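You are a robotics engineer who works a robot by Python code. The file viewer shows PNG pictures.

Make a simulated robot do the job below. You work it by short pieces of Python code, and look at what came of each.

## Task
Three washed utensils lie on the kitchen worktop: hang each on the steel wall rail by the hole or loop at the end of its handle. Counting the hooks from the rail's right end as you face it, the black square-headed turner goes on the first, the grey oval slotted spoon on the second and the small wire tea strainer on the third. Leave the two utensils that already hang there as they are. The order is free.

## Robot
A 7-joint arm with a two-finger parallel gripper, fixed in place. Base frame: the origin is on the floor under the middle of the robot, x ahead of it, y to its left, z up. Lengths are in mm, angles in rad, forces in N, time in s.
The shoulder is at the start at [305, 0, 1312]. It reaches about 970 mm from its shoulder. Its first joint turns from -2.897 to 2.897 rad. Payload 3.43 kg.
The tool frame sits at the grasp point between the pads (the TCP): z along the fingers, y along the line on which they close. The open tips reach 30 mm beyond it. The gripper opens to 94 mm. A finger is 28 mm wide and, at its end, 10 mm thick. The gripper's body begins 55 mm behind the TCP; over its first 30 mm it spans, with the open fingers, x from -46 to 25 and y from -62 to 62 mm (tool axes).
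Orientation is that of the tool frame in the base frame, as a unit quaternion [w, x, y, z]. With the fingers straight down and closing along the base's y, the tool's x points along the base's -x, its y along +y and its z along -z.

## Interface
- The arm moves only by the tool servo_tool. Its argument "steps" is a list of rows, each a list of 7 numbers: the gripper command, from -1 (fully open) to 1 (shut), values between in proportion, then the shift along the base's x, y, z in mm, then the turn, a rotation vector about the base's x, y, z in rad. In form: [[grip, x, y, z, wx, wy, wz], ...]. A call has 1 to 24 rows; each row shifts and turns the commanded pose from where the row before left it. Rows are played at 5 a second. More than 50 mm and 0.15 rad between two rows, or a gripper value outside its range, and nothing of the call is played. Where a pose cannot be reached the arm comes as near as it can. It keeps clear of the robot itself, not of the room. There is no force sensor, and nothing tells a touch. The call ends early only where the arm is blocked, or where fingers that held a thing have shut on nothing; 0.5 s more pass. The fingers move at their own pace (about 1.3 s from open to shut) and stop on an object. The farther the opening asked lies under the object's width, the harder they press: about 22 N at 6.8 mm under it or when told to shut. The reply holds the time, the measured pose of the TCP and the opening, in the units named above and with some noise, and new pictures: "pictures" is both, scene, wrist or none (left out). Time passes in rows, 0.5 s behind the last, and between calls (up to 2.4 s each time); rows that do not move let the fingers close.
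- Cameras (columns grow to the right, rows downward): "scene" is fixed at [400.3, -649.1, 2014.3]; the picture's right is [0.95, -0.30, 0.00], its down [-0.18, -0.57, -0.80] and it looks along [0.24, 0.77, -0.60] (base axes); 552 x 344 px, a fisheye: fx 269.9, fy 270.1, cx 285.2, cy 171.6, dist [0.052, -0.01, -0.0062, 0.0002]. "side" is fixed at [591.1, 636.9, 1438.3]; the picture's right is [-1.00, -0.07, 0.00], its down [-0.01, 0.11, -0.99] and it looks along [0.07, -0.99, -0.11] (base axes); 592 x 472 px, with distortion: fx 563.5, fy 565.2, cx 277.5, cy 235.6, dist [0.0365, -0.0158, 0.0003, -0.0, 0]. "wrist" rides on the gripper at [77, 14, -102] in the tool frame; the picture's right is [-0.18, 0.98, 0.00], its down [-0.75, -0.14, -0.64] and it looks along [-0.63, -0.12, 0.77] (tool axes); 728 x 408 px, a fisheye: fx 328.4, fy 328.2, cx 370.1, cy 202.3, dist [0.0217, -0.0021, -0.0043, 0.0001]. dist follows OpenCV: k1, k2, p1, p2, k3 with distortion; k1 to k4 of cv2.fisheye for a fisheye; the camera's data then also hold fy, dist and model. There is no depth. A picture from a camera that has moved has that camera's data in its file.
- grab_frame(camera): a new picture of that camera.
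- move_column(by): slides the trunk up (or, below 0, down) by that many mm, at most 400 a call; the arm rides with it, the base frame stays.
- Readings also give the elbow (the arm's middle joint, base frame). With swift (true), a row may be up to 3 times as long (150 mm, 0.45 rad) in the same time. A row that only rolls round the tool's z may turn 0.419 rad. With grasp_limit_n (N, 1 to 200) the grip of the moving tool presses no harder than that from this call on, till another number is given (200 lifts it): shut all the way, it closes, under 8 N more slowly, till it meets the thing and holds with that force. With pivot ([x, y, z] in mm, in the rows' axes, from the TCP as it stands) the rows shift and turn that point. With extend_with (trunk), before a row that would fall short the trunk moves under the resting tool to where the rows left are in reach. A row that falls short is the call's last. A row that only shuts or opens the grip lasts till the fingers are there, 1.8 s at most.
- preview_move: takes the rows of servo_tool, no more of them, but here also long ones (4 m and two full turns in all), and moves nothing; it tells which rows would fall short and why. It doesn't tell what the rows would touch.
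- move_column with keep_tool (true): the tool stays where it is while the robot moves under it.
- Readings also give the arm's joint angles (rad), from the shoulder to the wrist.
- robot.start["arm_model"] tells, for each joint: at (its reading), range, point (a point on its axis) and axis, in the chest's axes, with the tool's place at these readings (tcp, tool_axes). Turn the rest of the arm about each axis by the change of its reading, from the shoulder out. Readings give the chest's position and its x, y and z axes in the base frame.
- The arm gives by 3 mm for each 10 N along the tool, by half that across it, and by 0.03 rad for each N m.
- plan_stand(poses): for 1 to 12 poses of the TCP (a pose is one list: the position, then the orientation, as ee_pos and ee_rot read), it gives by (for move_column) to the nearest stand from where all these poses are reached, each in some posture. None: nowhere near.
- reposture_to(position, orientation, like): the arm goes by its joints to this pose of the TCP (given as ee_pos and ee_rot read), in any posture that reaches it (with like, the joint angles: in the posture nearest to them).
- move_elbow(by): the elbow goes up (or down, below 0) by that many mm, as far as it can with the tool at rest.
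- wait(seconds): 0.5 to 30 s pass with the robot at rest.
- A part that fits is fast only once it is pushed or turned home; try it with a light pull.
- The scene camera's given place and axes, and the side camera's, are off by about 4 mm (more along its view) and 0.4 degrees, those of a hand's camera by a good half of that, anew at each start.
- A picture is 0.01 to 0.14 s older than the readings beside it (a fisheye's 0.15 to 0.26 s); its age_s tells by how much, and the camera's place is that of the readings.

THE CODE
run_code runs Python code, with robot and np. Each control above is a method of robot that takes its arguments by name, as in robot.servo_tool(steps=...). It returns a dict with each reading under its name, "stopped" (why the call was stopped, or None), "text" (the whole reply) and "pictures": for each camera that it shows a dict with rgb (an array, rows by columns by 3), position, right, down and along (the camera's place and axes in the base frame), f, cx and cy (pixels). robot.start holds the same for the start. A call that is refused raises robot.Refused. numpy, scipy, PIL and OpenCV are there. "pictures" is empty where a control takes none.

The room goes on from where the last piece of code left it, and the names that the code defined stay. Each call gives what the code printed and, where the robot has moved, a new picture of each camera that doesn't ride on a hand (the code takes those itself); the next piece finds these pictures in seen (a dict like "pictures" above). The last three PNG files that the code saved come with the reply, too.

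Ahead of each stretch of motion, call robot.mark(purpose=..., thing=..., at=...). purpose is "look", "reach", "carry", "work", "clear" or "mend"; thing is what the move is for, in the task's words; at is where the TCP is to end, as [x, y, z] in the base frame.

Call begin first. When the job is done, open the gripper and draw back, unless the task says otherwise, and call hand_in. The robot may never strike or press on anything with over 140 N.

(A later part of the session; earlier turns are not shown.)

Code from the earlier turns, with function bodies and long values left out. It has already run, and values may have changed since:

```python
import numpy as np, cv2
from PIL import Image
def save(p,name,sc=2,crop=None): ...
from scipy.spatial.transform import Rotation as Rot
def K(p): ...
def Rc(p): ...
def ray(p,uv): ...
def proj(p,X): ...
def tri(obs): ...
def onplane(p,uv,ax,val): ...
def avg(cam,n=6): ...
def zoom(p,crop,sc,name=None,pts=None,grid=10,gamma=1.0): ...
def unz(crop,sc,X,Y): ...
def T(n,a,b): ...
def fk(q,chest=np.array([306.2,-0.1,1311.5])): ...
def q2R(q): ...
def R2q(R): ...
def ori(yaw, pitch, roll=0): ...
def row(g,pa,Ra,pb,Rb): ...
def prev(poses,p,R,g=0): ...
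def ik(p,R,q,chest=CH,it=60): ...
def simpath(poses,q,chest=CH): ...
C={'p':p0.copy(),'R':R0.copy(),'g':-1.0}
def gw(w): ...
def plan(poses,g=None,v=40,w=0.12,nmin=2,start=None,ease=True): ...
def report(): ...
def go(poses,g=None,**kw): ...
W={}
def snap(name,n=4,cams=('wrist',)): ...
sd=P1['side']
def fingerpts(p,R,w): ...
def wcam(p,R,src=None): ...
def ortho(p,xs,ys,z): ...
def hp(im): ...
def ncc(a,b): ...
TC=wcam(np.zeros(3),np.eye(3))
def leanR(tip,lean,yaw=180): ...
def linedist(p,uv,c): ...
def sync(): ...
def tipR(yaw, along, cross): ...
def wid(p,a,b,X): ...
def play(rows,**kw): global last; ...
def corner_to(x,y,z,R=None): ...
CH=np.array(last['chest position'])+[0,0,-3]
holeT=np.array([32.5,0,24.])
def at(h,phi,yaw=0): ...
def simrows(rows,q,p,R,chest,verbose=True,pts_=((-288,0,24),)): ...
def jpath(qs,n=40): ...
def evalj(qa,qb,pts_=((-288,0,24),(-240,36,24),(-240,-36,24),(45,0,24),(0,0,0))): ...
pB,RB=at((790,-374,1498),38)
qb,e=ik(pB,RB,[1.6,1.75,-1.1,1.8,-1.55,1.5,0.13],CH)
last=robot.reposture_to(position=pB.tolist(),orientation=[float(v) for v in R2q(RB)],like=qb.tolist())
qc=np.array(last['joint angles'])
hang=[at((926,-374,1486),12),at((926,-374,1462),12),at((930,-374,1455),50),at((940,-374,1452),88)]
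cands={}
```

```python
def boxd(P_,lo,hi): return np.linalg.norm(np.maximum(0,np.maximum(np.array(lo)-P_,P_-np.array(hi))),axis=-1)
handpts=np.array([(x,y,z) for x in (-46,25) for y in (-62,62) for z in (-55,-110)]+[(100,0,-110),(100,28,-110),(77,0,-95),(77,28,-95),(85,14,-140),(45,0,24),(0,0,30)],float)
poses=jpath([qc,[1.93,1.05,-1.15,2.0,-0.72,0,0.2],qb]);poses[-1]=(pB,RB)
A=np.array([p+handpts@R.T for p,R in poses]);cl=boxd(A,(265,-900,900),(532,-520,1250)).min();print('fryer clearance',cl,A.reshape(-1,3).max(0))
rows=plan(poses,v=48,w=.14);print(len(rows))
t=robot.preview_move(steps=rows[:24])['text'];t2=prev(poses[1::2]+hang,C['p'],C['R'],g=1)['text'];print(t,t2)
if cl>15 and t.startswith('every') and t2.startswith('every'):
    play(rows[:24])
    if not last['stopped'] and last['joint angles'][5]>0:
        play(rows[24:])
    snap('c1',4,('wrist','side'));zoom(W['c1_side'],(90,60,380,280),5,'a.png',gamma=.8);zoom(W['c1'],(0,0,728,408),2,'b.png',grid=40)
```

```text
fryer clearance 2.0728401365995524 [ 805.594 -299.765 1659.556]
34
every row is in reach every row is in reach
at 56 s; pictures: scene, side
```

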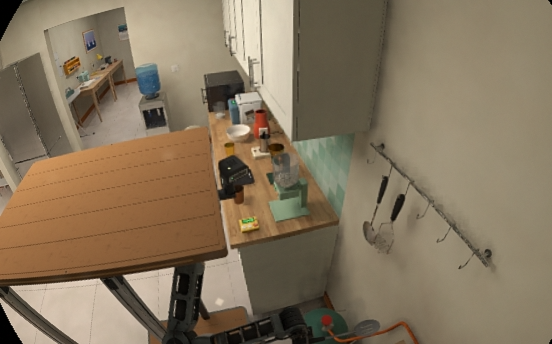

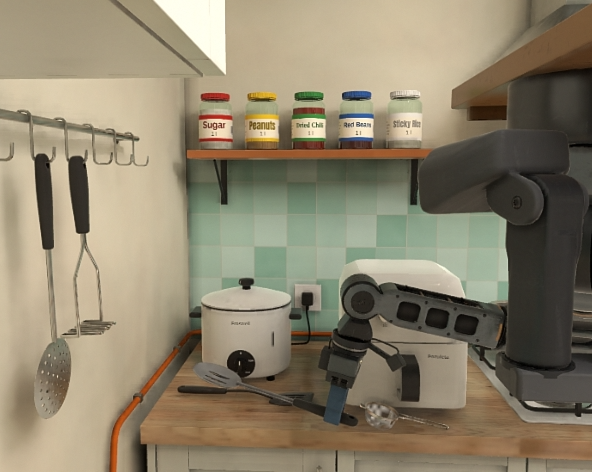

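```python
poses=jpath([qc,[1.99,1.05,-1.46,2.14,0.35,-0.98,0.2],[1.9,1.05,-1.15,2.02,-0.72,0,0.2],qb]);poses[-1]=(pB,RB)
A=np.array([p+handpts@R.T for p,R in poses]);cl=boxd(A,(265,-900,900),(532,-520,1250)).min();hd=np.array([p+R@[-288,0,24] for p,R in poses]);print('fryer clearance',cl,hd.max(0),hd[hd[:,0].argmax()])
rows=plan(poses,v=48,w=.14);print(len(rows))
t=robot.preview_move(steps=rows[:24])['text'];t2=prev(poses[1::2]+hang,C['p'],C['R'],g=1)['text'];print(t,t2)
if cl>15 and hd[:,0].max()<890 and t.startswith('every') and t2.startswith('every'):
    play(rows[:24])
    if not last['stopped'] and last['joint angles'][5]>0:
        play(rows[24:])
    snap('c1',4,('wrist','side'));zoom(W['c1_side'],(90,60,380,280),5,'a.png',gamma=.8);zoom(W['c1'],(0,0,728,408),2,'b.png',grid=40)
```

```text
fryer clearance 53.504512714466465 [ 885.826 -140.37  1546.44 ] [ 885.826 -438.247 1318.926]
34
every row is in reach every row is in reach
time_s: 62.2
ee_pos: [735.8, -381.7, 1454.9]
ee_rot: [-0.406, 0.616, -0.17, 0.653]
gripper_width: 24.7
joint angles: [1.92, 1.384, -1.278, 1.927, -0.494, 0.347, -0.248]
elbow: [203.1, -385.6, 1304.1]
joints allow a turn about the tool's z of: [3.84, -3.316]
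trunk travel left (down, up): [-484.0, 6.0]
chest position: [306.3, -1.0, 1367.3]
chest axes: [[1.0, 0.0, -0.0011], [0.0, 1.0, 0.0009], [0.0011, -0.0009, 1.0]]
cmd [ 737.613 -381.916 1455.313] err [-1.813  0.216 -0.413] [-0.004 -0.001  0.002]
time_s: 65.8
ee_pos: [748.9, -372.2, 1498.1]
ee_rot: [-0.001, 0.947, 0.001, 0.322]
gripper_width: 24.7
joint angles: [1.655, 1.822, -1.051, 1.67, -1.335, 1.391, 0.148]
elbow: [305.2, -388.7, 1488.6]
joints allow a turn about the tool's z of: [0.698, -3.142]
trunk travel left (down, up): [-484.0, 6.0]
chest position: [305.9, -1.1, 1367.4]
chest axes: [[1.0, 0.0001, -0.0013], [-0.0001, 1.0, 0.0009], [0.0013, -0.0009, 1.0]]
cmd [ 749.614 -374.    1496.903] err [-0.714  1.8    1.197] [0.001 0.008 0.003]
at 66 s; pictures: scene, side, a.png, b.png
```

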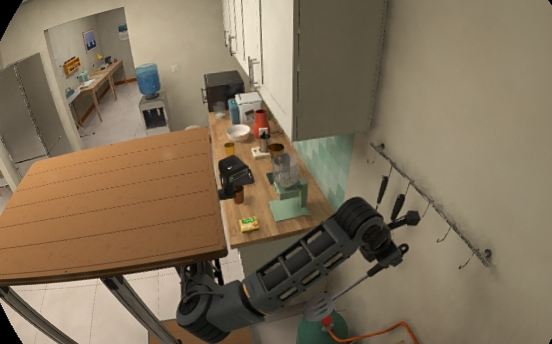

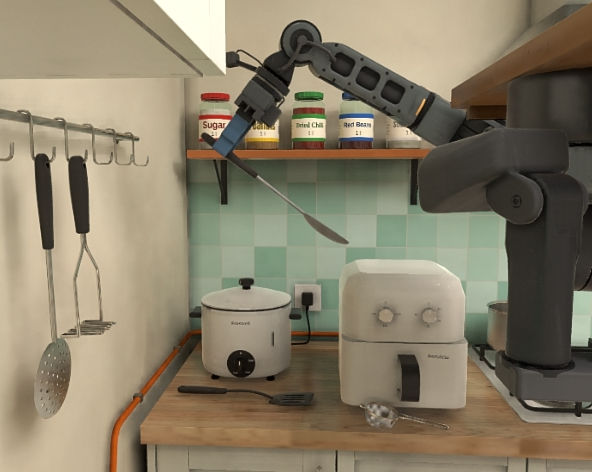

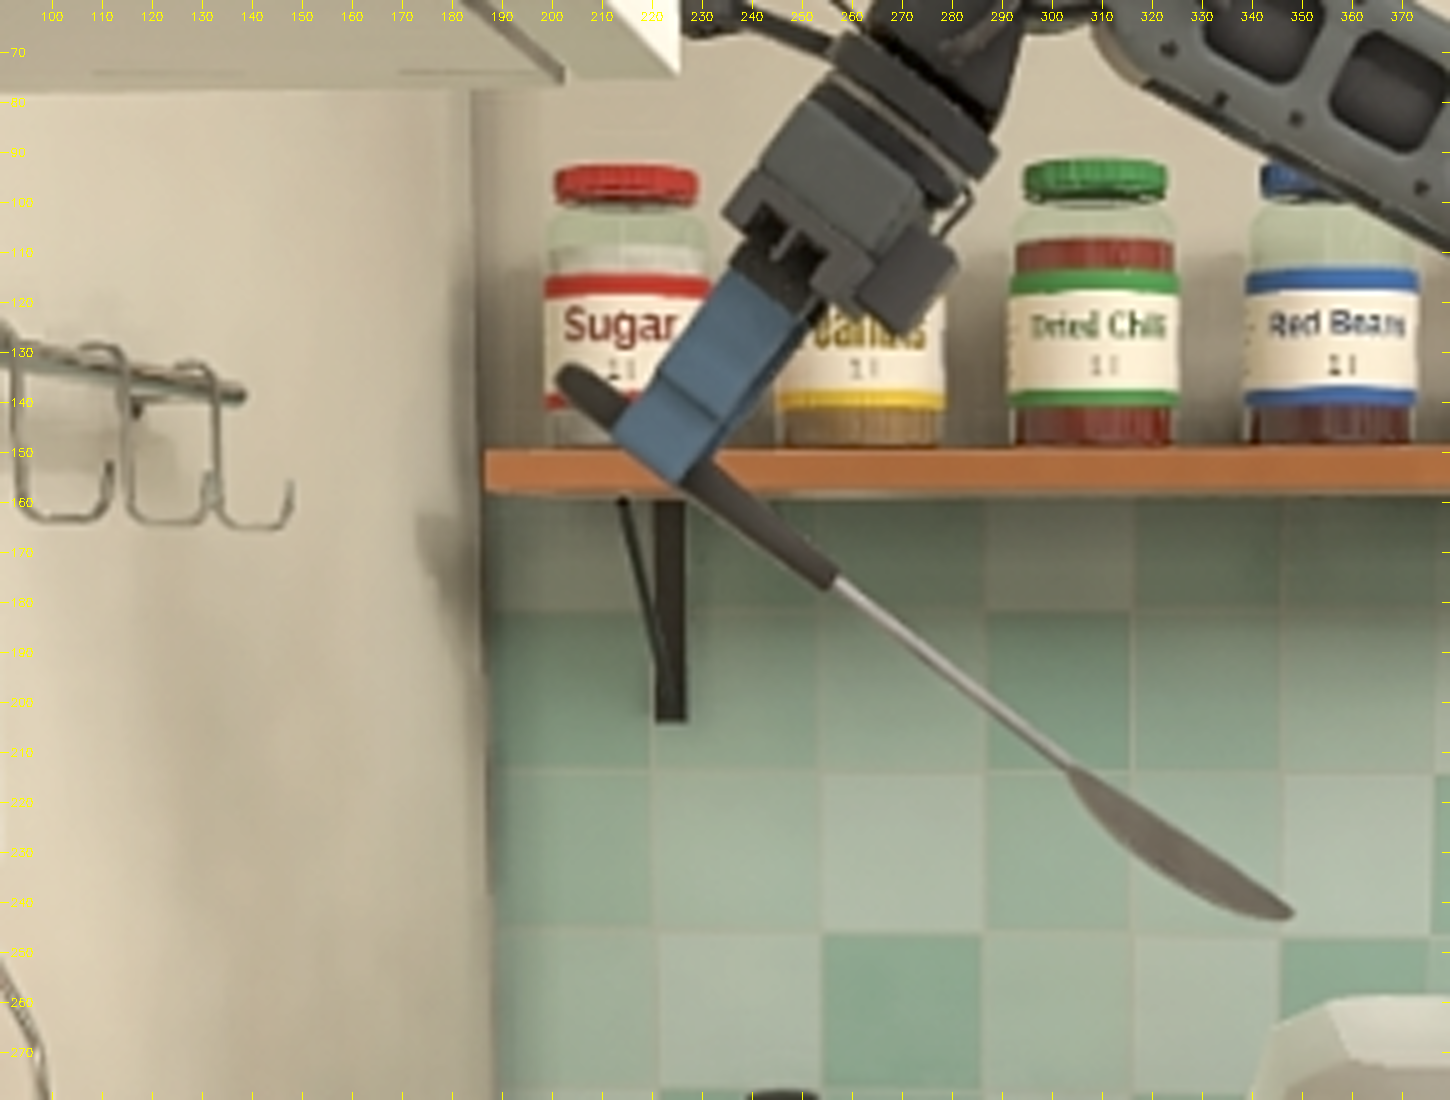

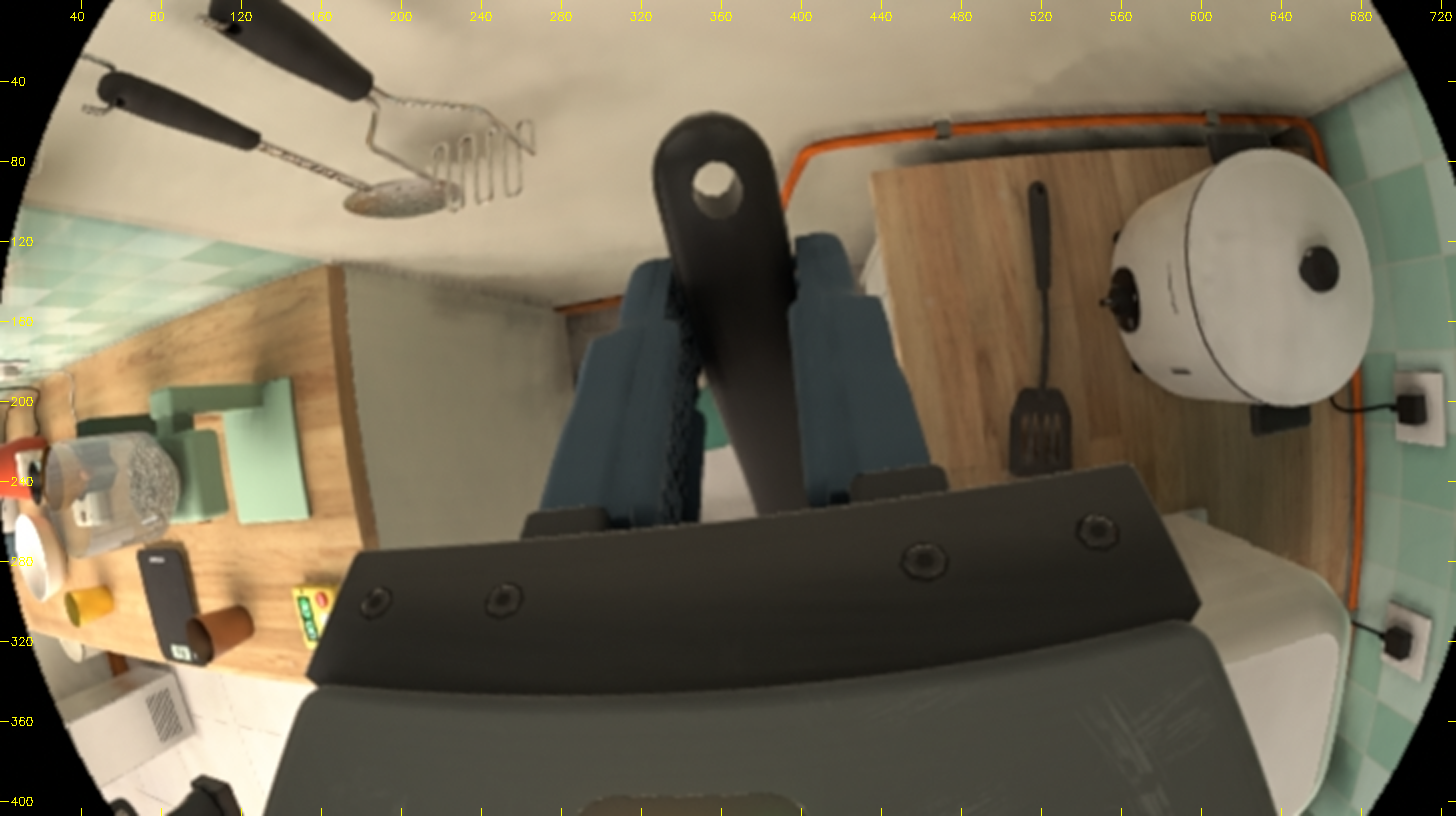

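```python
go([at((897,-374,1488),18)],v=30,w=.08)
snap('c2',6,('wrist','side','scene'));c2=W['c2']
Hk={1:np.array([926.3,-473.5,1471.5]),2:np.array([926.3,-374,1471.5]),3:np.array([926.3,-274,1471.5])}
zoom(W['c2_side'],(90,110,200,180),12,'a.png',gamma=.8,pts=proj(sd,[c2['ee']+c2['eR']@holeT]));zoom(c2,(100,0,620,200),3,'b.png',grid=20,pts=proj(c2,list(Hk.values())))
zoom(c2,(310,0,410,120),9,'c.png',gamma=.8)
```

```text
time_s: 67.4
ee_pos: [857.7, -371.8, 1500.7]
ee_rot: [-0.002, 0.988, 0.001, 0.155]
gripper_width: 24.7
joint angles: [1.178, 1.929, -1.189, 1.058, -1.412, 1.756, -0.012]
elbow: [481.6, -328.9, 1522.5]
joints allow a turn about the tool's z of: [2.967, -2.967]
trunk travel left (down, up): [-484.0, 6.0]
chest position: [307.0, -0.6, 1366.8]
chest axes: [[1.0, -0.0002, -0.0016], [0.0002, 1.0, 0.0007], [0.0016, -0.0007, 1.0]]
cmd [ 858.674 -374.    1500.782] err [-0.974  2.2   -0.082] [0.004 0.003 0.003]
at 67 s; pictures: scene, side, a.png, b.png, c.png
```

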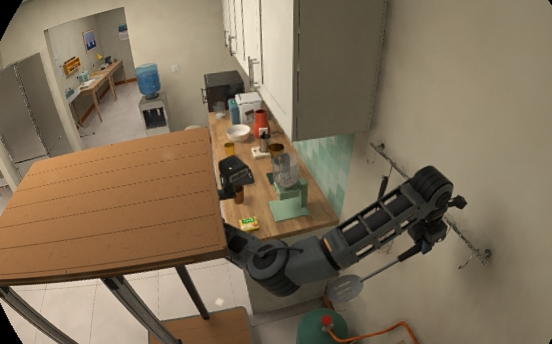

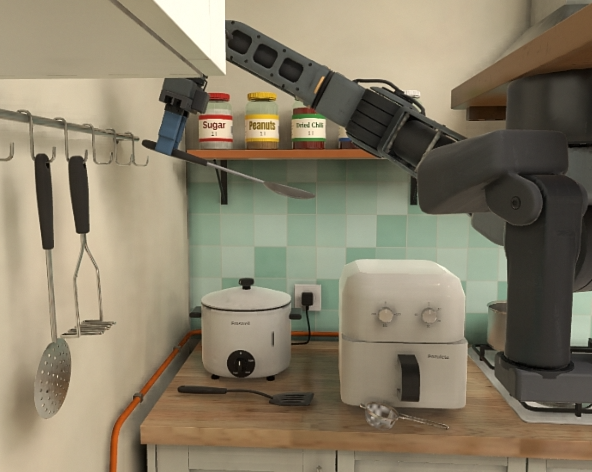

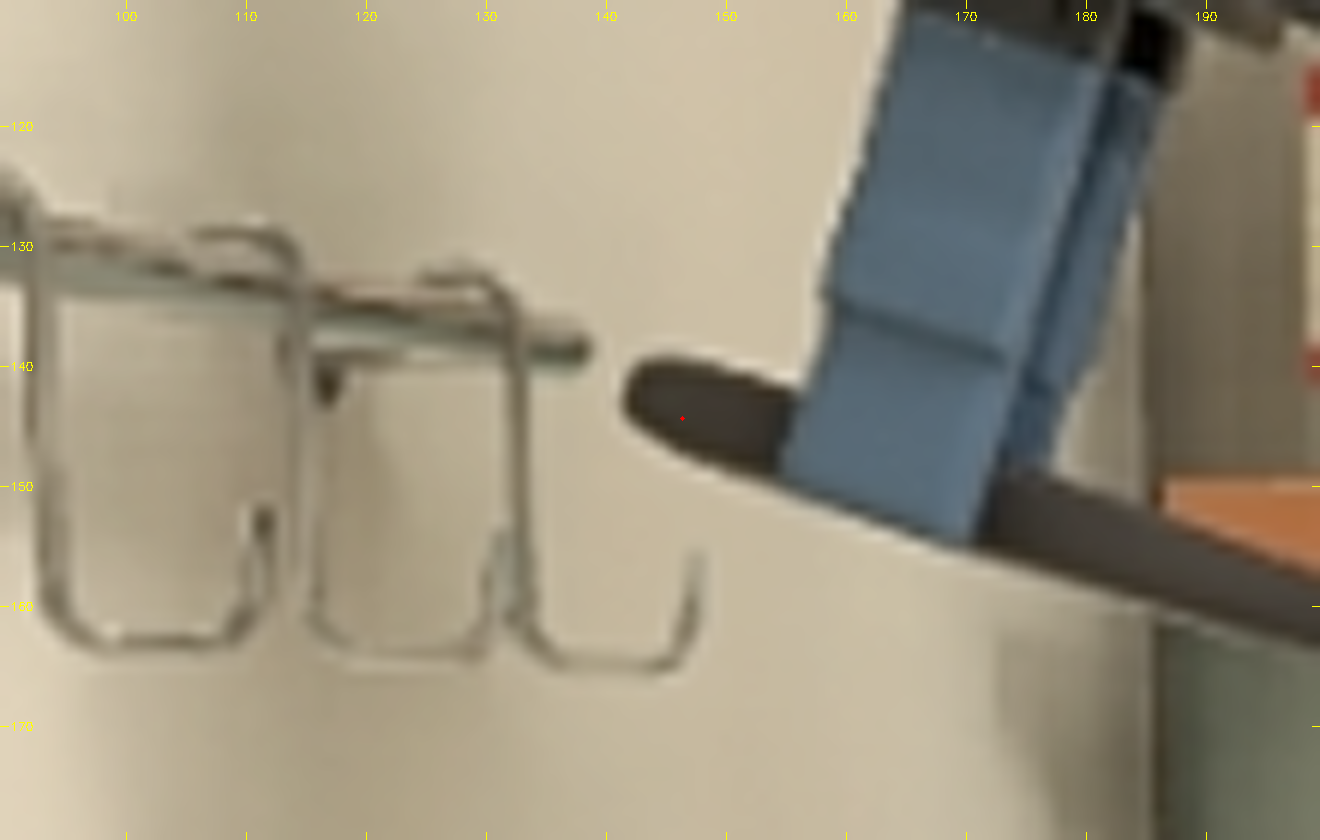

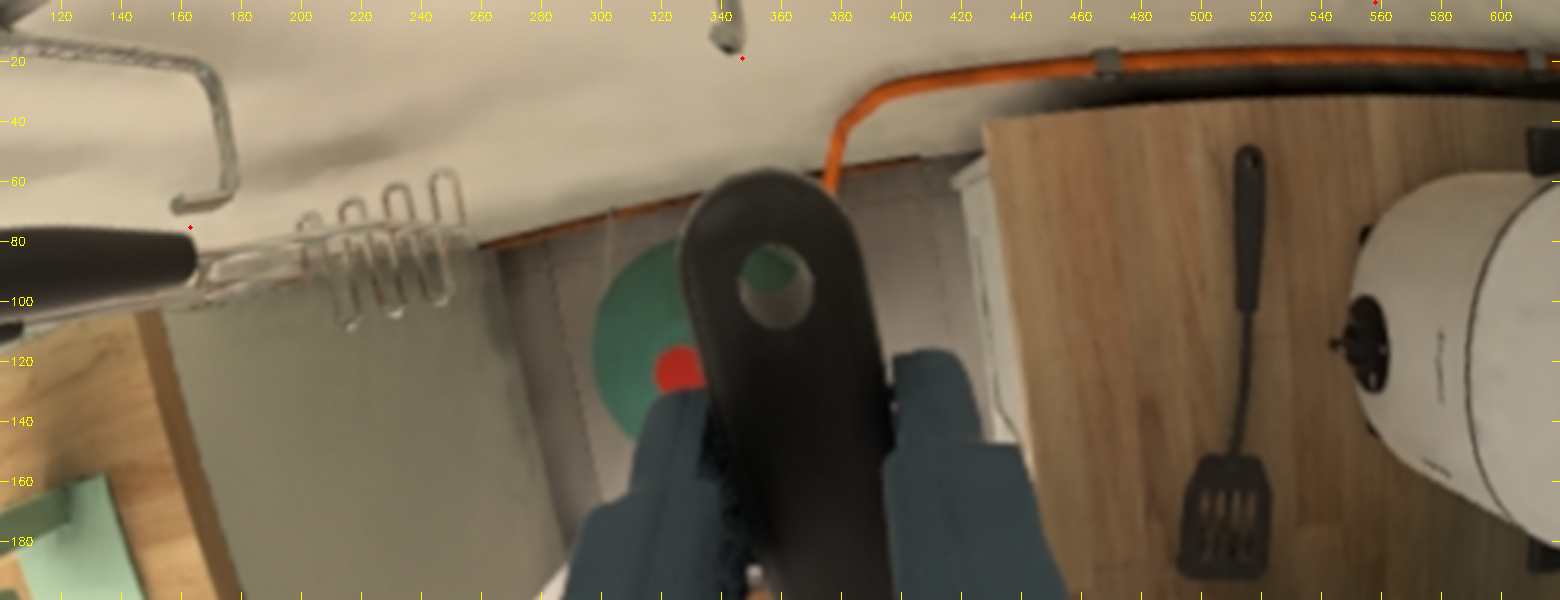

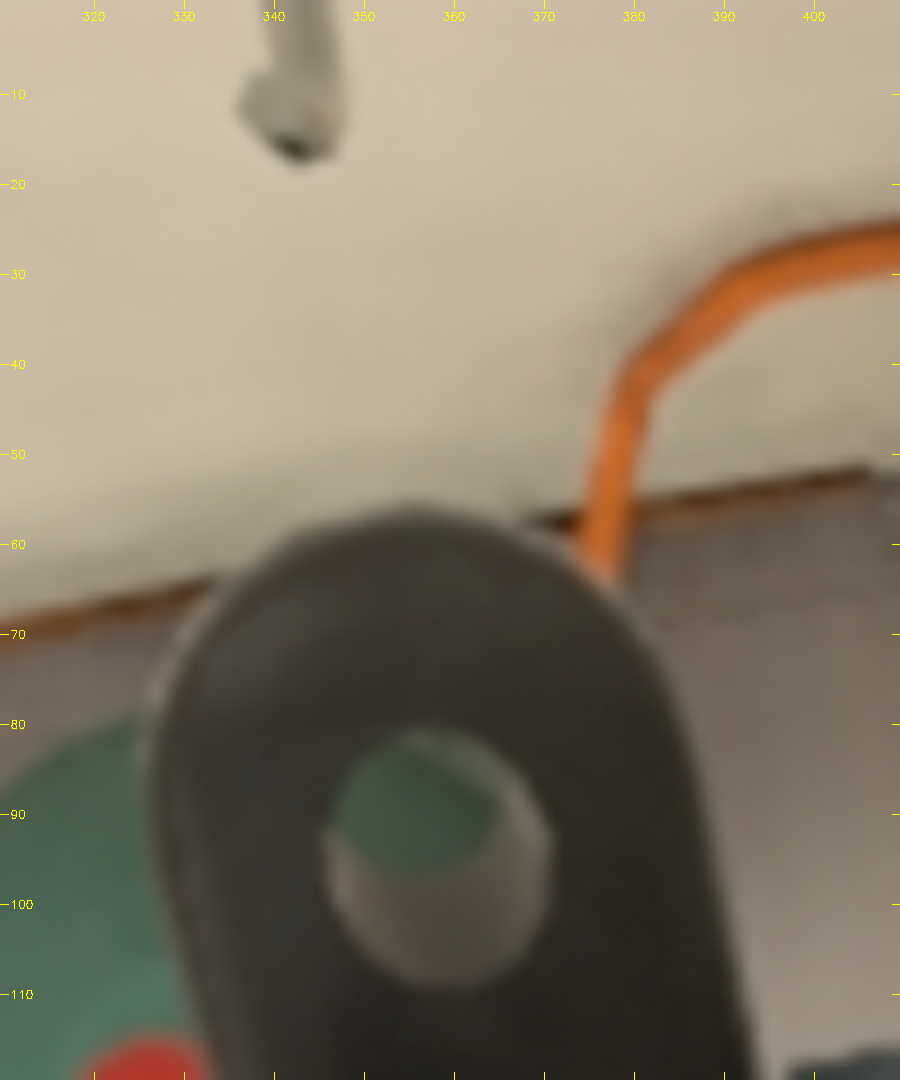

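```python
def cc(p): return wcam(p['cp'],p['cR'],p)
print(onplane(TC,[(358.3,95),(345.6,95),(371,95),(357,80.5),(359.5,109.5)],2,16.5),onplane(TC,[(355.8,97.3),(365.5,88)],2,30),onplane(TC,[(355,56),(326,87),(387,86)],2,23))
ht=onplane(TC,(358.3,95),2,16.5);holeT=np.array([ht[0],ht[1],23.3])
for cam in (cc(c2),c2): print(onplane(cam,[(340,11.3),(159.2,68.3)],2,1471),onplane(cam,[(176.5,58),(172,32)],2,1452))
tip2=onplane(cc(c2),(340,11.3),2,1471)
go([at(tip2+[-8,0,15],12),at(tip2+[0,0,10.5],10)],v=12,w=.05)
snap('c3',6,('wrist','side'));c3=W['c3']
def show(k,pts=None,crop=(305,0,415,130),sc_=(100,120,180,185)):
    a=zoom(W[k],crop,7,gamma=.8,pts=pts);b=zoom(W[k+'_side'],sc_,12,gamma=.8)
    h=max(a.shape[0],b.shape[0]);pad=lambda m:np.pad(m,((0,h-m.shape[0]),(0,0),(0,0)))
    Image.fromarray(np.hstack([pad(a),pad(b)])).save('a.png')
show('c3',proj(cc(c3),tip2))
```

```text
[[32.309  0.411 16.5  ]
 [33.257 -4.315 16.5  ]
 [31.401  5.135 16.5  ]
 [38.154  1.119 16.5  ]
 [26.259 -0.361 16.5  ]] [[26.434 -2.313 30.   ]
 [29.812  2.533 30.   ]] [[ 46.035   1.732  23.   ]
 [ 35.874 -12.16   23.   ]
 [ 31.596  11.605  23.   ]]
[[ 932.887 -370.908 1471.   ]
 [ 933.357 -271.395 1471.   ]] [[ 939.247 -270.992 1452.   ]
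 [ 955.562 -271.286 1452.   ]]
[[ 930.653 -371.588 1471.   ]
 [ 930.899 -271.996 1471.   ]] [[ 936.697 -271.557 1452.   ]
 [ 952.993 -271.858 1452.   ]]
time_s: 69.3
ee_pos: [894.1, -370.4, 1498.6]
ee_rot: [0.0, 0.996, -0.001, 0.085]
gripper_width: 24.7
joint angles: [0.93, 1.979, -1.314, 0.67, -1.464, 1.874, -0.175]
elbow: [552.4, -272.8, 1540.0]
joints allow a turn about the tool's z of: [3.142, -2.793]
trunk travel left (down, up): [-484.0, 6.0]
chest position: [307.0, -0.5, 1366.8]
chest axes: [[1.0, 0.0001, -0.0016], [-0.0001, 1.0, 0.0007], [0.0016, -0.0007, 1.0]]
cmd [ 897.024 -370.497 1498.836] err [-2.924  0.097 -0.236] [ 0.     0.004 -0.002]
at 69 s; pictures: scene, side, a.png
```

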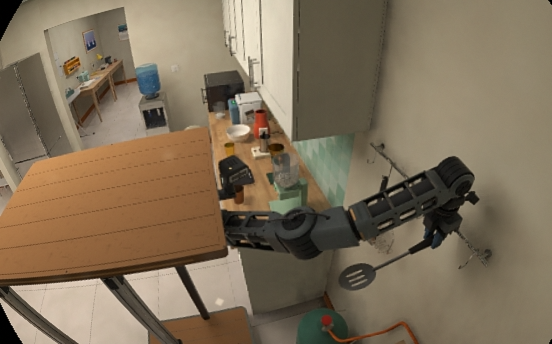

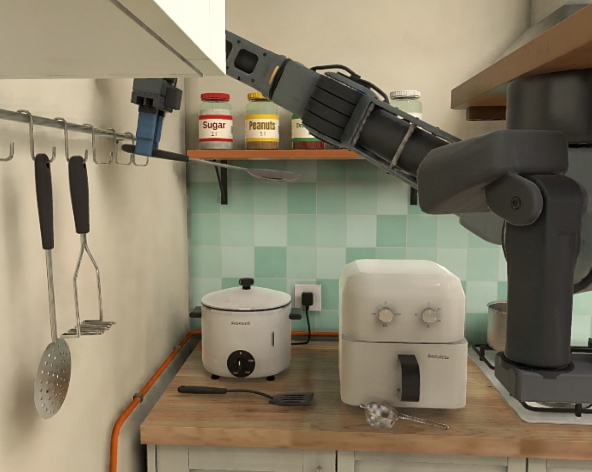

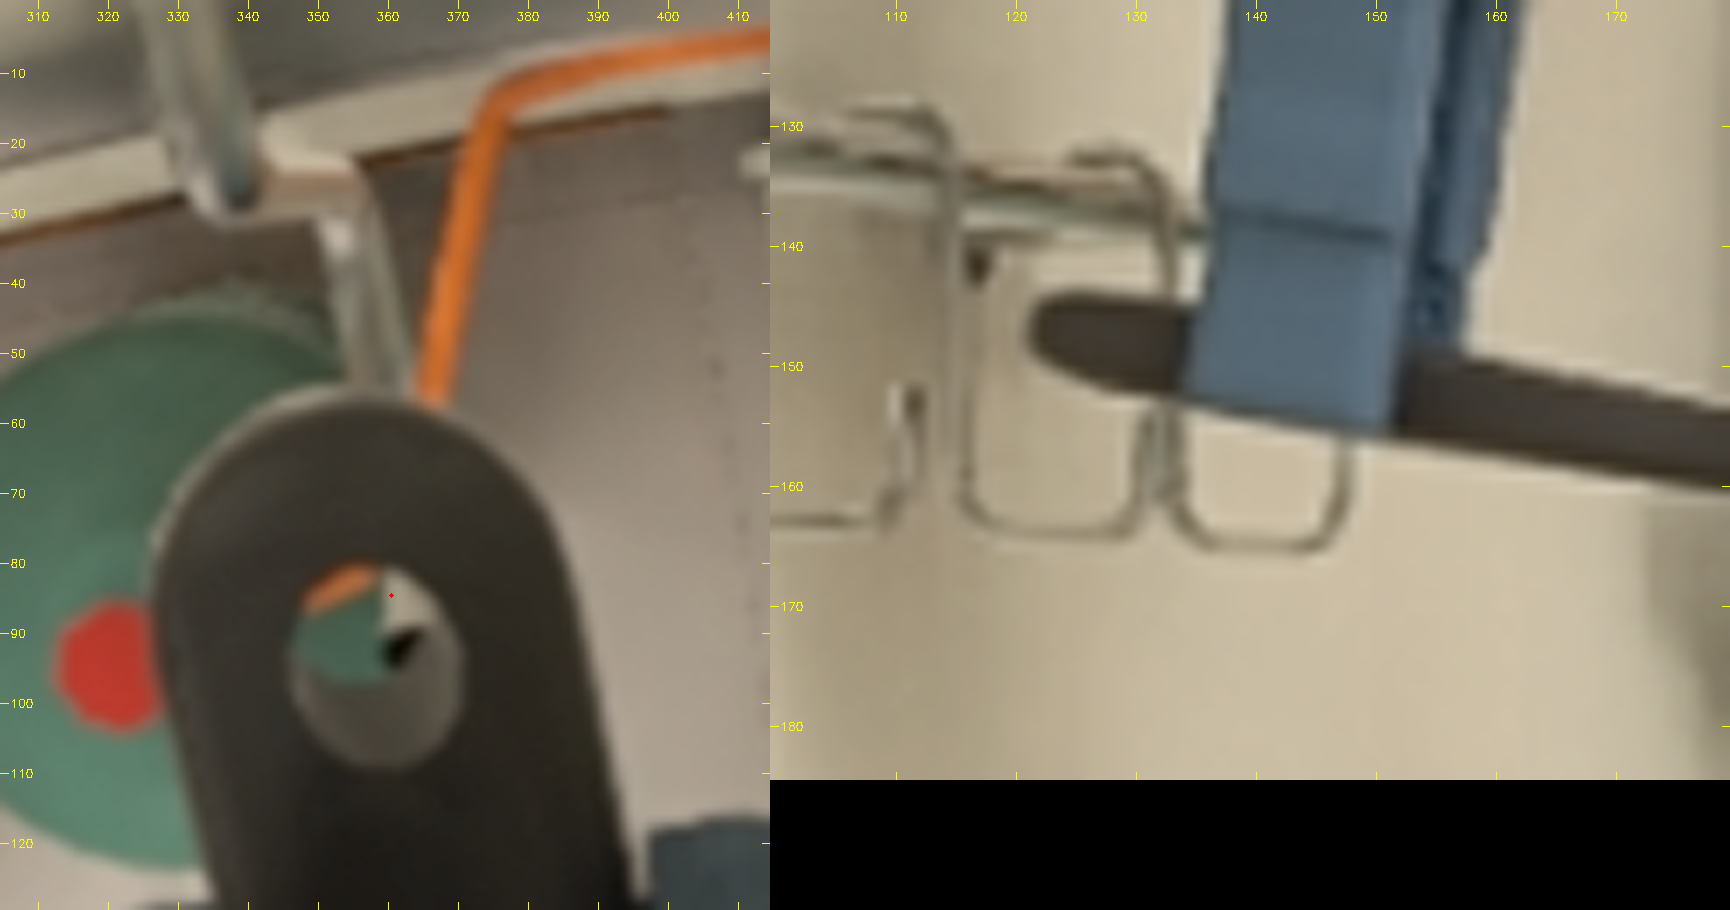

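```python
zoom(c3,(80,0,660,200),3,'b.png',grid=20,pts=proj(cc(c3),[tip2,tip2+[0,99.5,0],tip2-[0,99.5,0]]))
print(c3['position'],cc(c3)['position'],c2['position'],cc(c2)['position'])
print(onplane(cc(c3),[(352,27)],2,1460),onplane(cc(c3),[(338,28)],2,1505),onplane(cc(c2),[(160,20.5)],2,1461),onplane(cc(c3),[(359,55),(363,85)],2,1452))
zoom(c3,(335,70,385,120),18,'c.png',gamma=.7,grid=5)
```

```text
[ 953.3 -383.4 1611.3] [ 954.684 -383.797 1612.373] [ 898.5 -388.4 1621.2] [ 899.972 -387.3   1621.24 ]
[[ 958.13  -371.304 1460.   ]] [[ 957.703 -370.637 1505.   ]] [[ 962.432 -270.517 1461.   ]] [[ 944.378 -371.28  1452.   ]
 [ 929.524 -370.364 1452.   ]]
at 69 s; pictures: b.png, c.png
```

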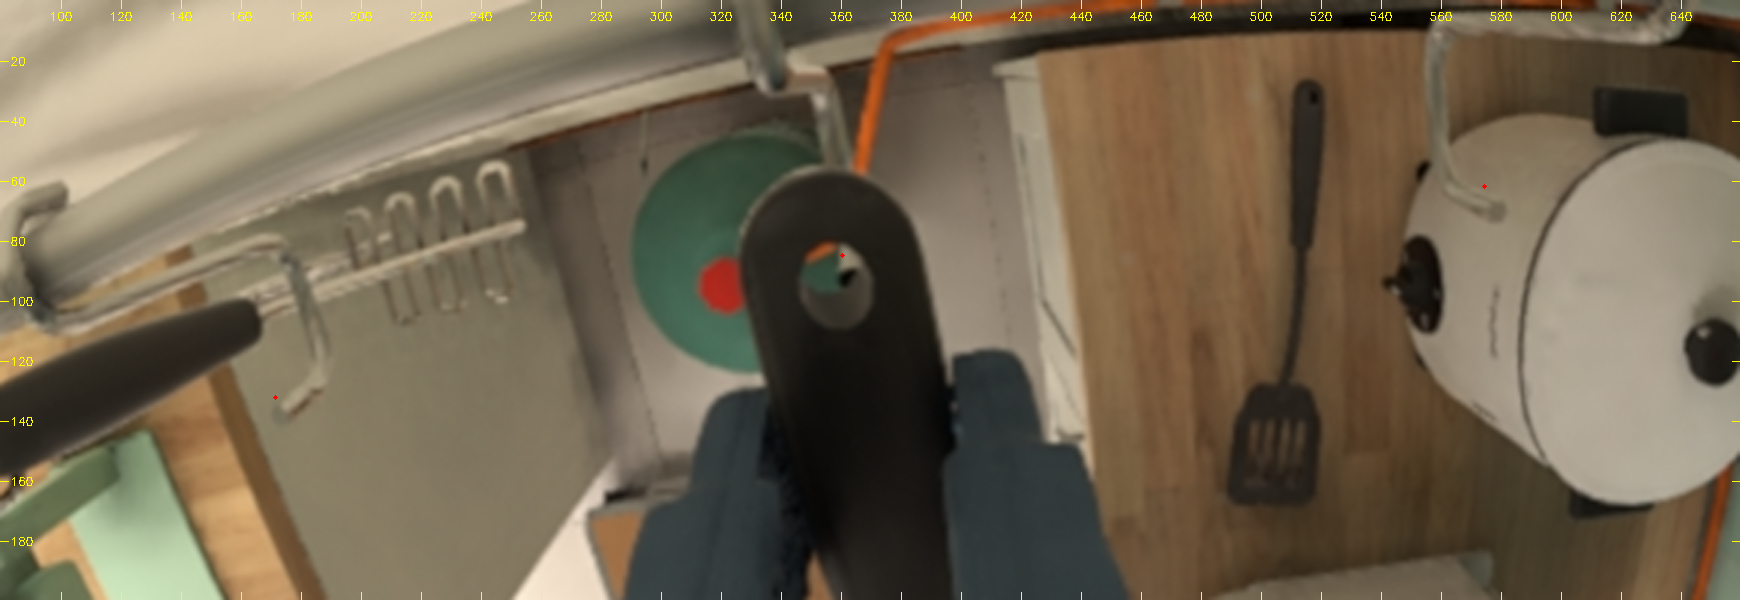

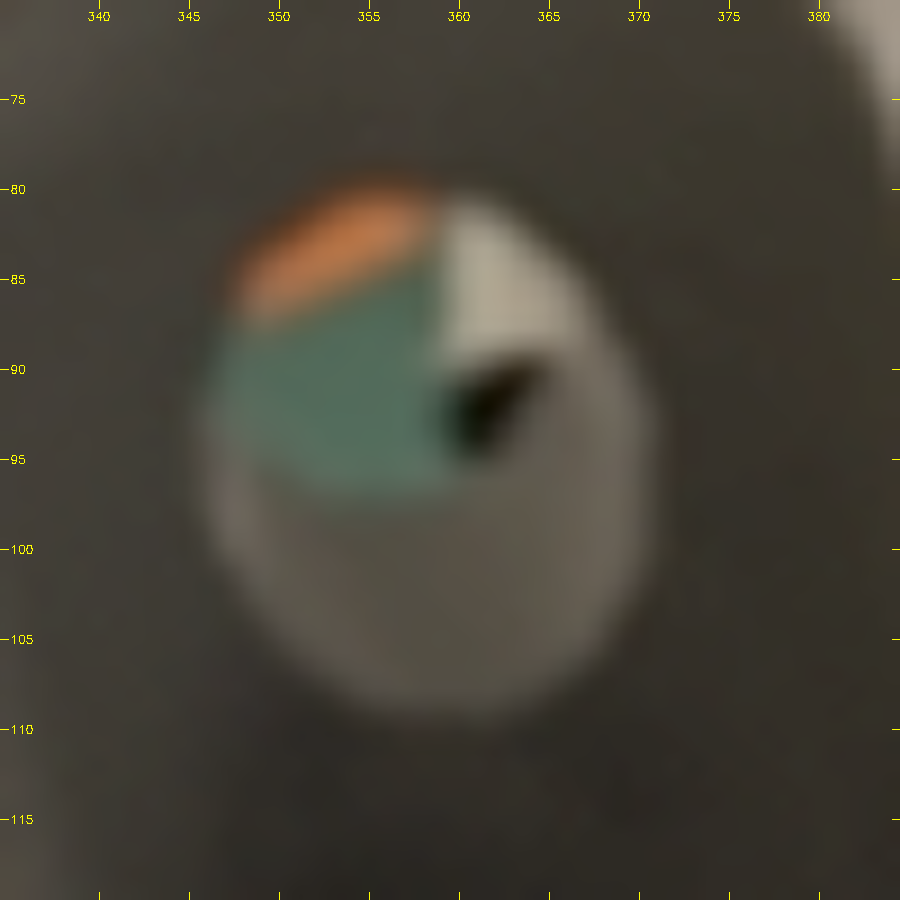

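```python
zoom(W['c3_side'],(200,150,320,195),12,'a.png',gamma=.8)
print(onplane(TC,(362.5,93.5),2,32.5),onplane(cc(c3),[(362.5,93.5),(578.5,70),(174,137.7)],2,1471))
zoom(W['f12'],(335,70,385,120),18,'c.png',gamma=.7,grid=5)
zoom(W['s5'],(330,30,380,80),18,'b.png',gamma=.7,grid=5)
```

```text
[26.672  0.578 32.5  ] [[ 928.85  -371.033 1471.   ]
 [ 928.926 -472.641 1471.   ]
 [ 929.541 -271.623 1471.   ]]
at 69 s; pictures: a.png, c.png, b.png
```

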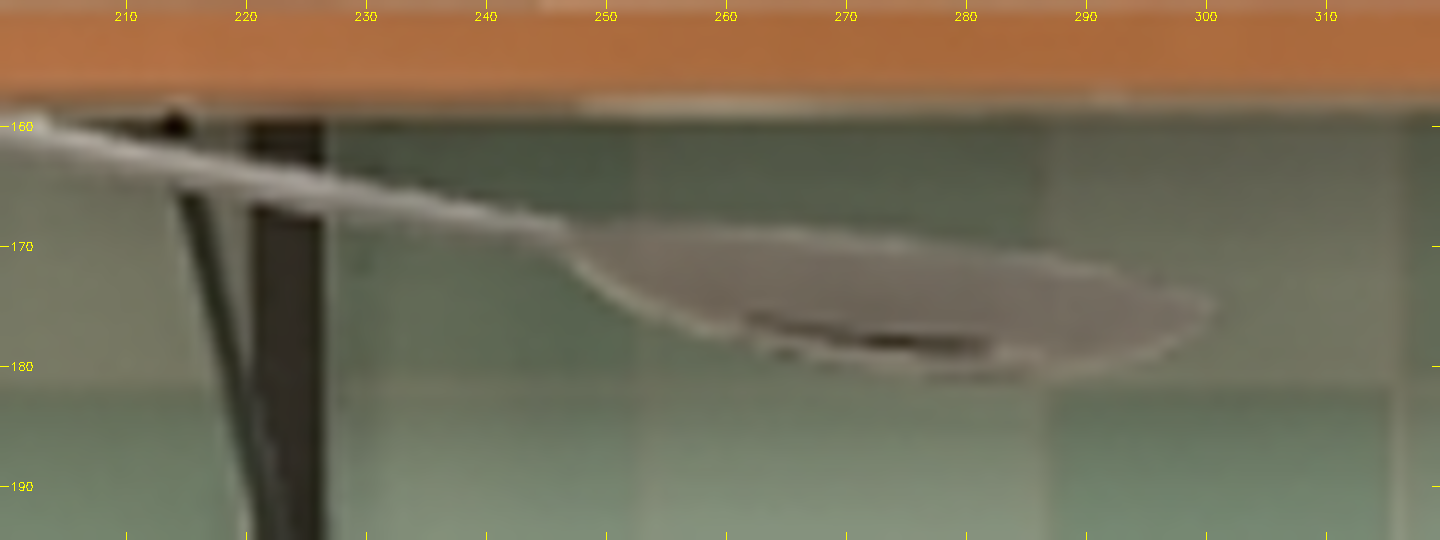

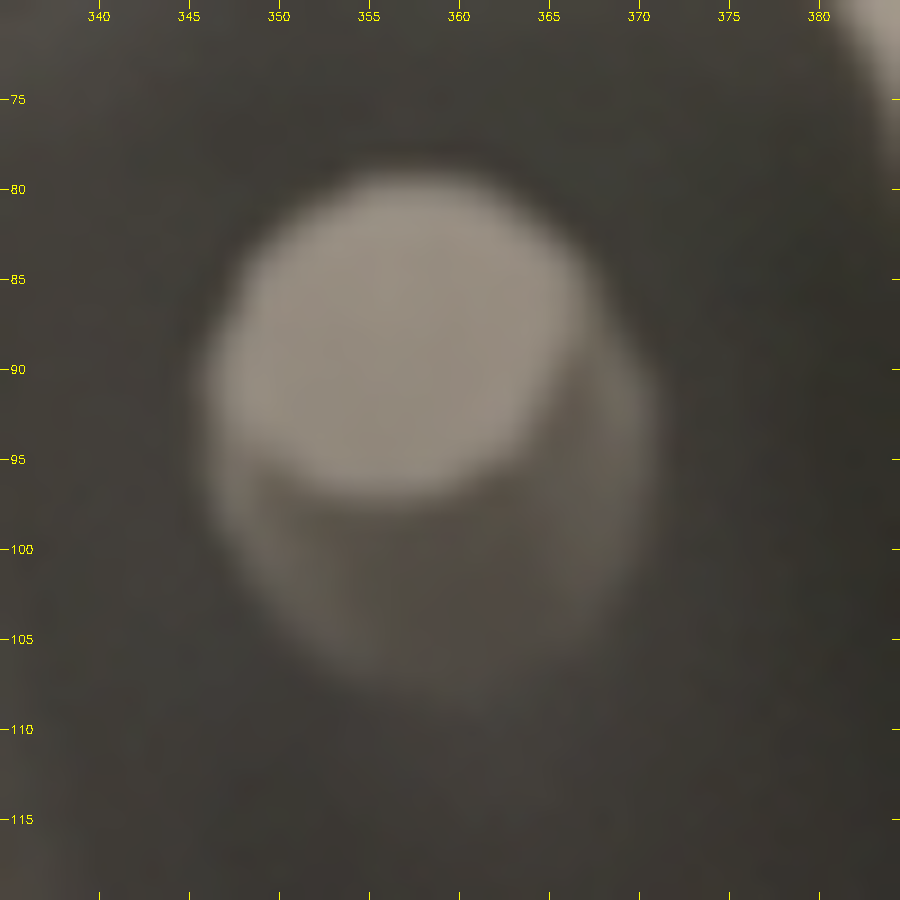

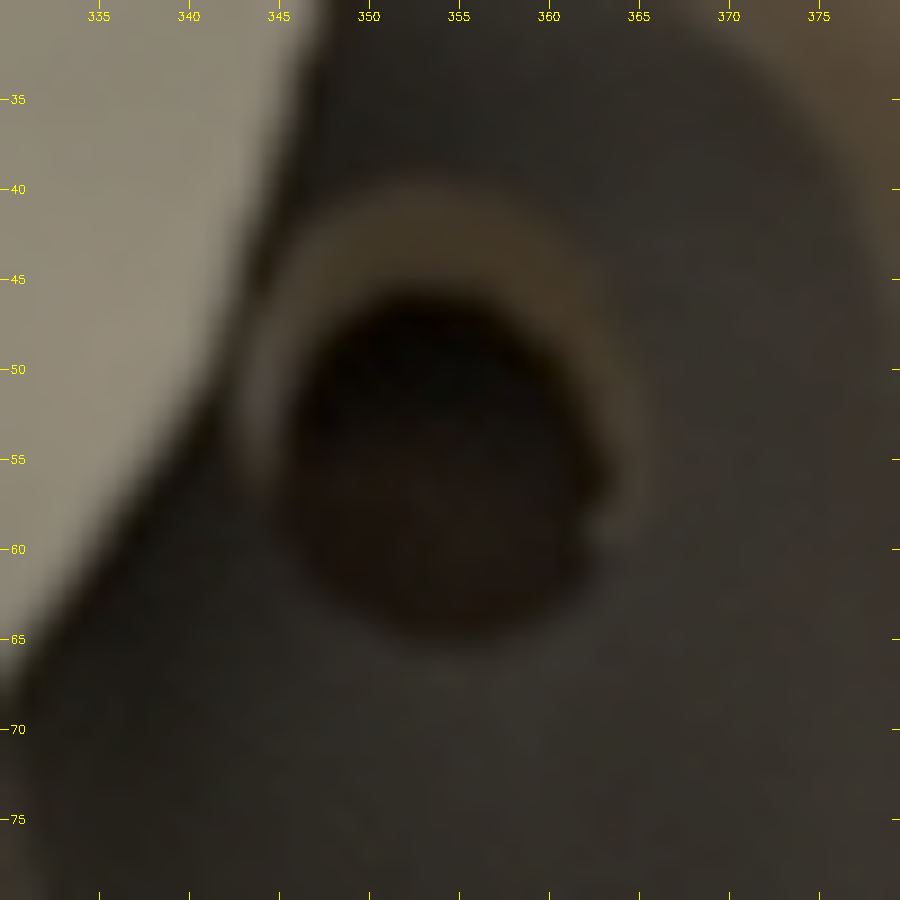

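```python
holeT=np.array([32.3,-0.4,23.3]);RU=Rot.from_euler('x',7,degrees=True).as_matrix()
def at(h,phi,yaw=0):
    R=ori(yaw,phi)@RU.T;return (np.array(h,float)-R@holeT,R)
tip2=np.array([928.9,-371.2,1471.3])
go([at(tip2+[0,0,9.5],10)],v=5,w=.06)
snap('c4',6,('wrist','side'));show('c4',proj(cc(W['c4']),tip2))
```

```text
time_s: 70.4
ee_pos: [890.1, -368.3, 1496.7]
ee_rot: [0.061, 0.995, -0.003, 0.084]
gripper_width: 24.7
joint angles: [0.986, 1.99, -1.339, 0.829, -1.51, 1.836, -0.101]
elbow: [537.2, -283.1, 1540.1]
joints allow a turn about the tool's z of: [2.967, -2.793]
trunk travel left (down, up): [-484.0, 6.0]
chest position: [307.0, -0.5, 1366.8]
chest axes: [[1.0, 0.0, -0.0016], [0.0, 1.0, 0.0007], [0.0016, -0.0007, 1.0]]
cmd [ 893.066 -368.757 1498.014] err [-2.966  0.457 -1.314] [-0.001  0.006  0.004]
at 70 s; pictures: scene, side, a.png
```

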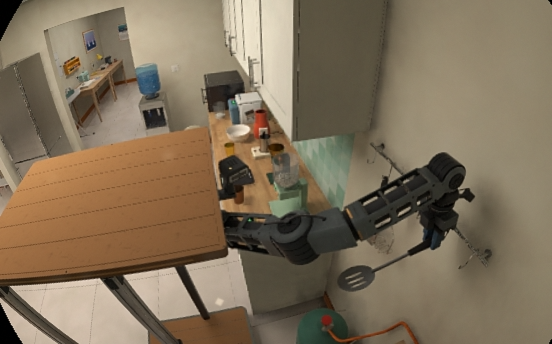

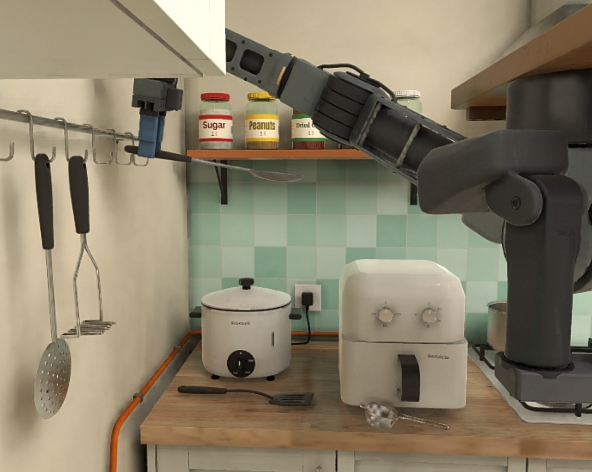

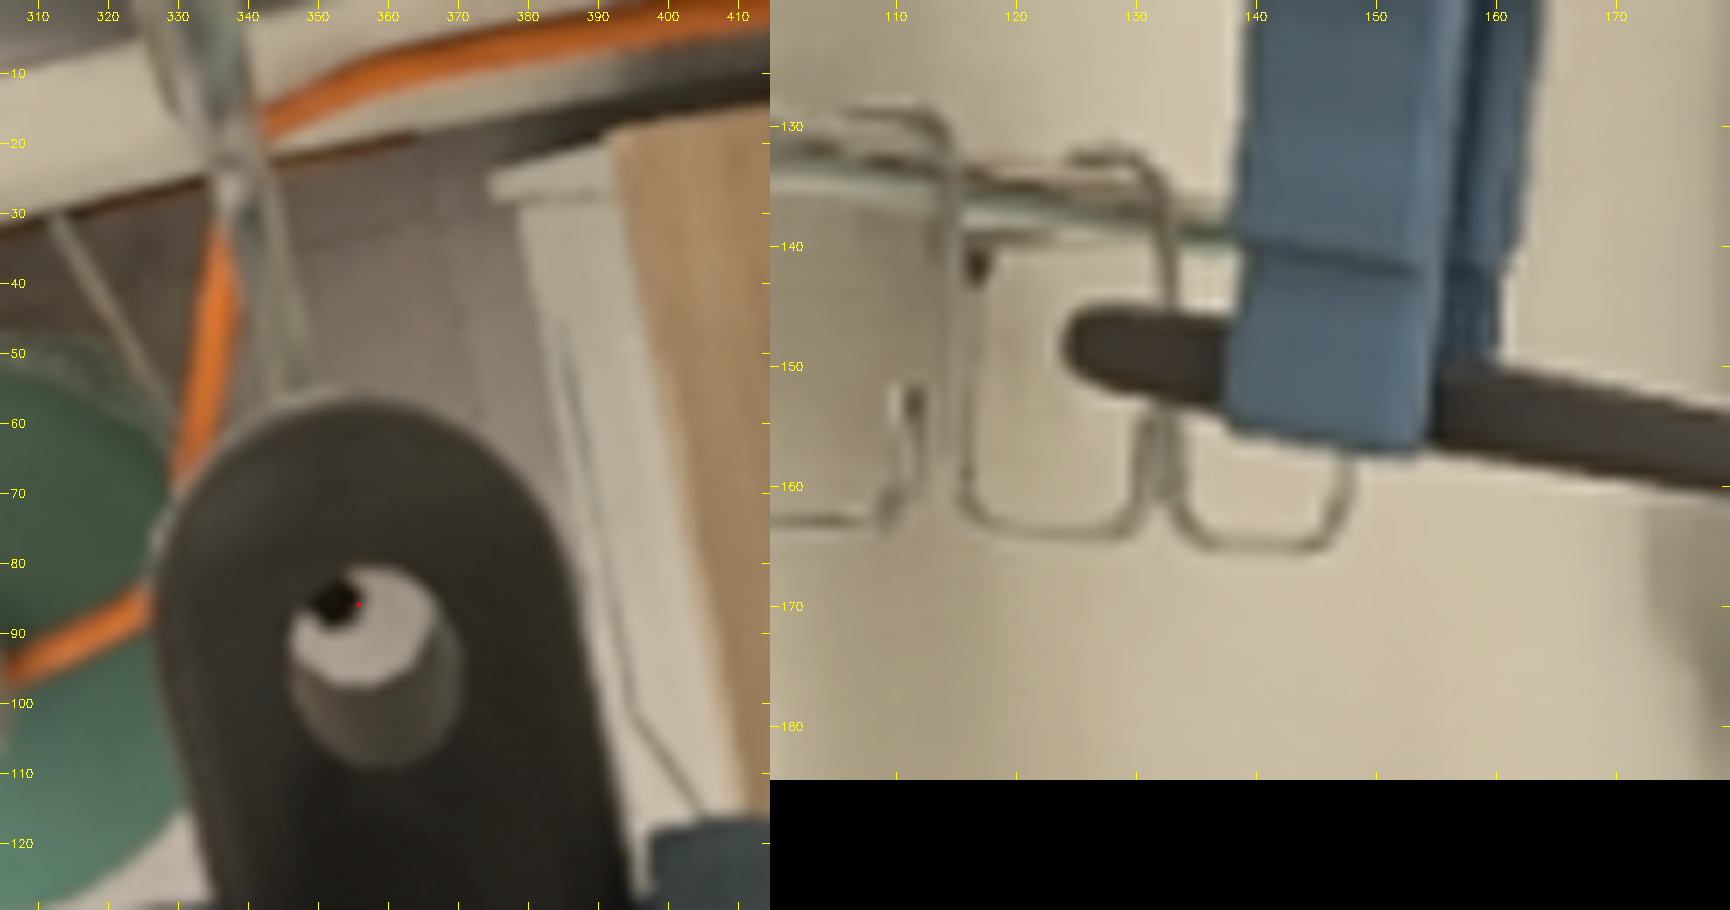

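```python
def hookline():
    a=np.radians(np.linspace(4,90,20))
    L=[np.c_[np.linspace(0,.7,20),np.linspace(0,-11.5,20)],np.c_[8.7-8*np.cos(a),-11-8*np.sin(a)],np.c_[np.linspace(8.7,22,25),np.full(25,-19)],np.c_[22+8*np.sin(a),-11-8*np.cos(a)],np.c_[np.full(30,30),np.linspace(-11,30,30)]]
    return np.vstack(L)
HL=hookline()
def clear2(c,phi,hw=5.5,ht=6.5,end=13.5):
    u=np.array([np.cos(np.radians(phi)),np.sin(np.radians(phi))]);n=np.array([-u[1],u[0]])
    Q=np.c_[(HL-c)@u,(HL-c)@n]
    return min(boxd(Q,(hw,-ht),(end,ht)).min(),boxd(Q,(-100,-ht),(-hw,ht)).min())-2
for phi in range(10,91,10):
    best=max([(clear2(np.array([x,z]),phi),x,z) for x in np.arange(-1,16,.5) for z in np.arange(-20,-6,.5) if np.linalg.norm(HL-[x,z],axis=1).min()<4]);print(phi,np.round(best,2))
tip2=np.array([928.9,-370.1,1471.6])
go([at(tip2+[0,0,6.5],10),at(tip2+[.5,0,-8],10)],v=5,w=.06)
snap('c5',6,('wrist','side'));show('c5',proj(cc(W['c5']),tip2))
```

```text
10 [ 2.8  0.5 -7. ]
20 [  2.1   1.5 -10.5]
30 [  1.62   2.5  -12.5 ]
40 [  1.2   3.5 -14. ]
50 [  1.12   5.   -15.5 ]
60 [  1.51   7.   -17.  ]
70 [  1.95   9.   -18.  ]
80 [  2.49  11.   -18.5 ]
90 [  3.5  15.5 -19. ]
time_s: 71.9
ee_pos: [890.7, -367.8, 1480.9]
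ee_rot: [0.06, 0.995, -0.003, 0.084]
gripper_width: 24.7
joint angles: [1.011, 1.965, -1.339, 0.888, -1.508, 1.815, -0.068]
elbow: [533.4, -294.5, 1533.8]
joints allow a turn about the tool's z of: [2.967, -2.793]
trunk travel left (down, up): [-484.0, 6.0]
chest position: [307.0, -0.5, 1366.8]
chest axes: [[1.0, 0.0, -0.0016], [0.0, 1.0, 0.0007], [0.0016, -0.0007, 1.0]]
cmd [ 893.566 -367.657 1480.814] err [-2.866 -0.143  0.086] [0.001 0.006 0.004]
at 72 s; pictures: scene, side, a.png
```

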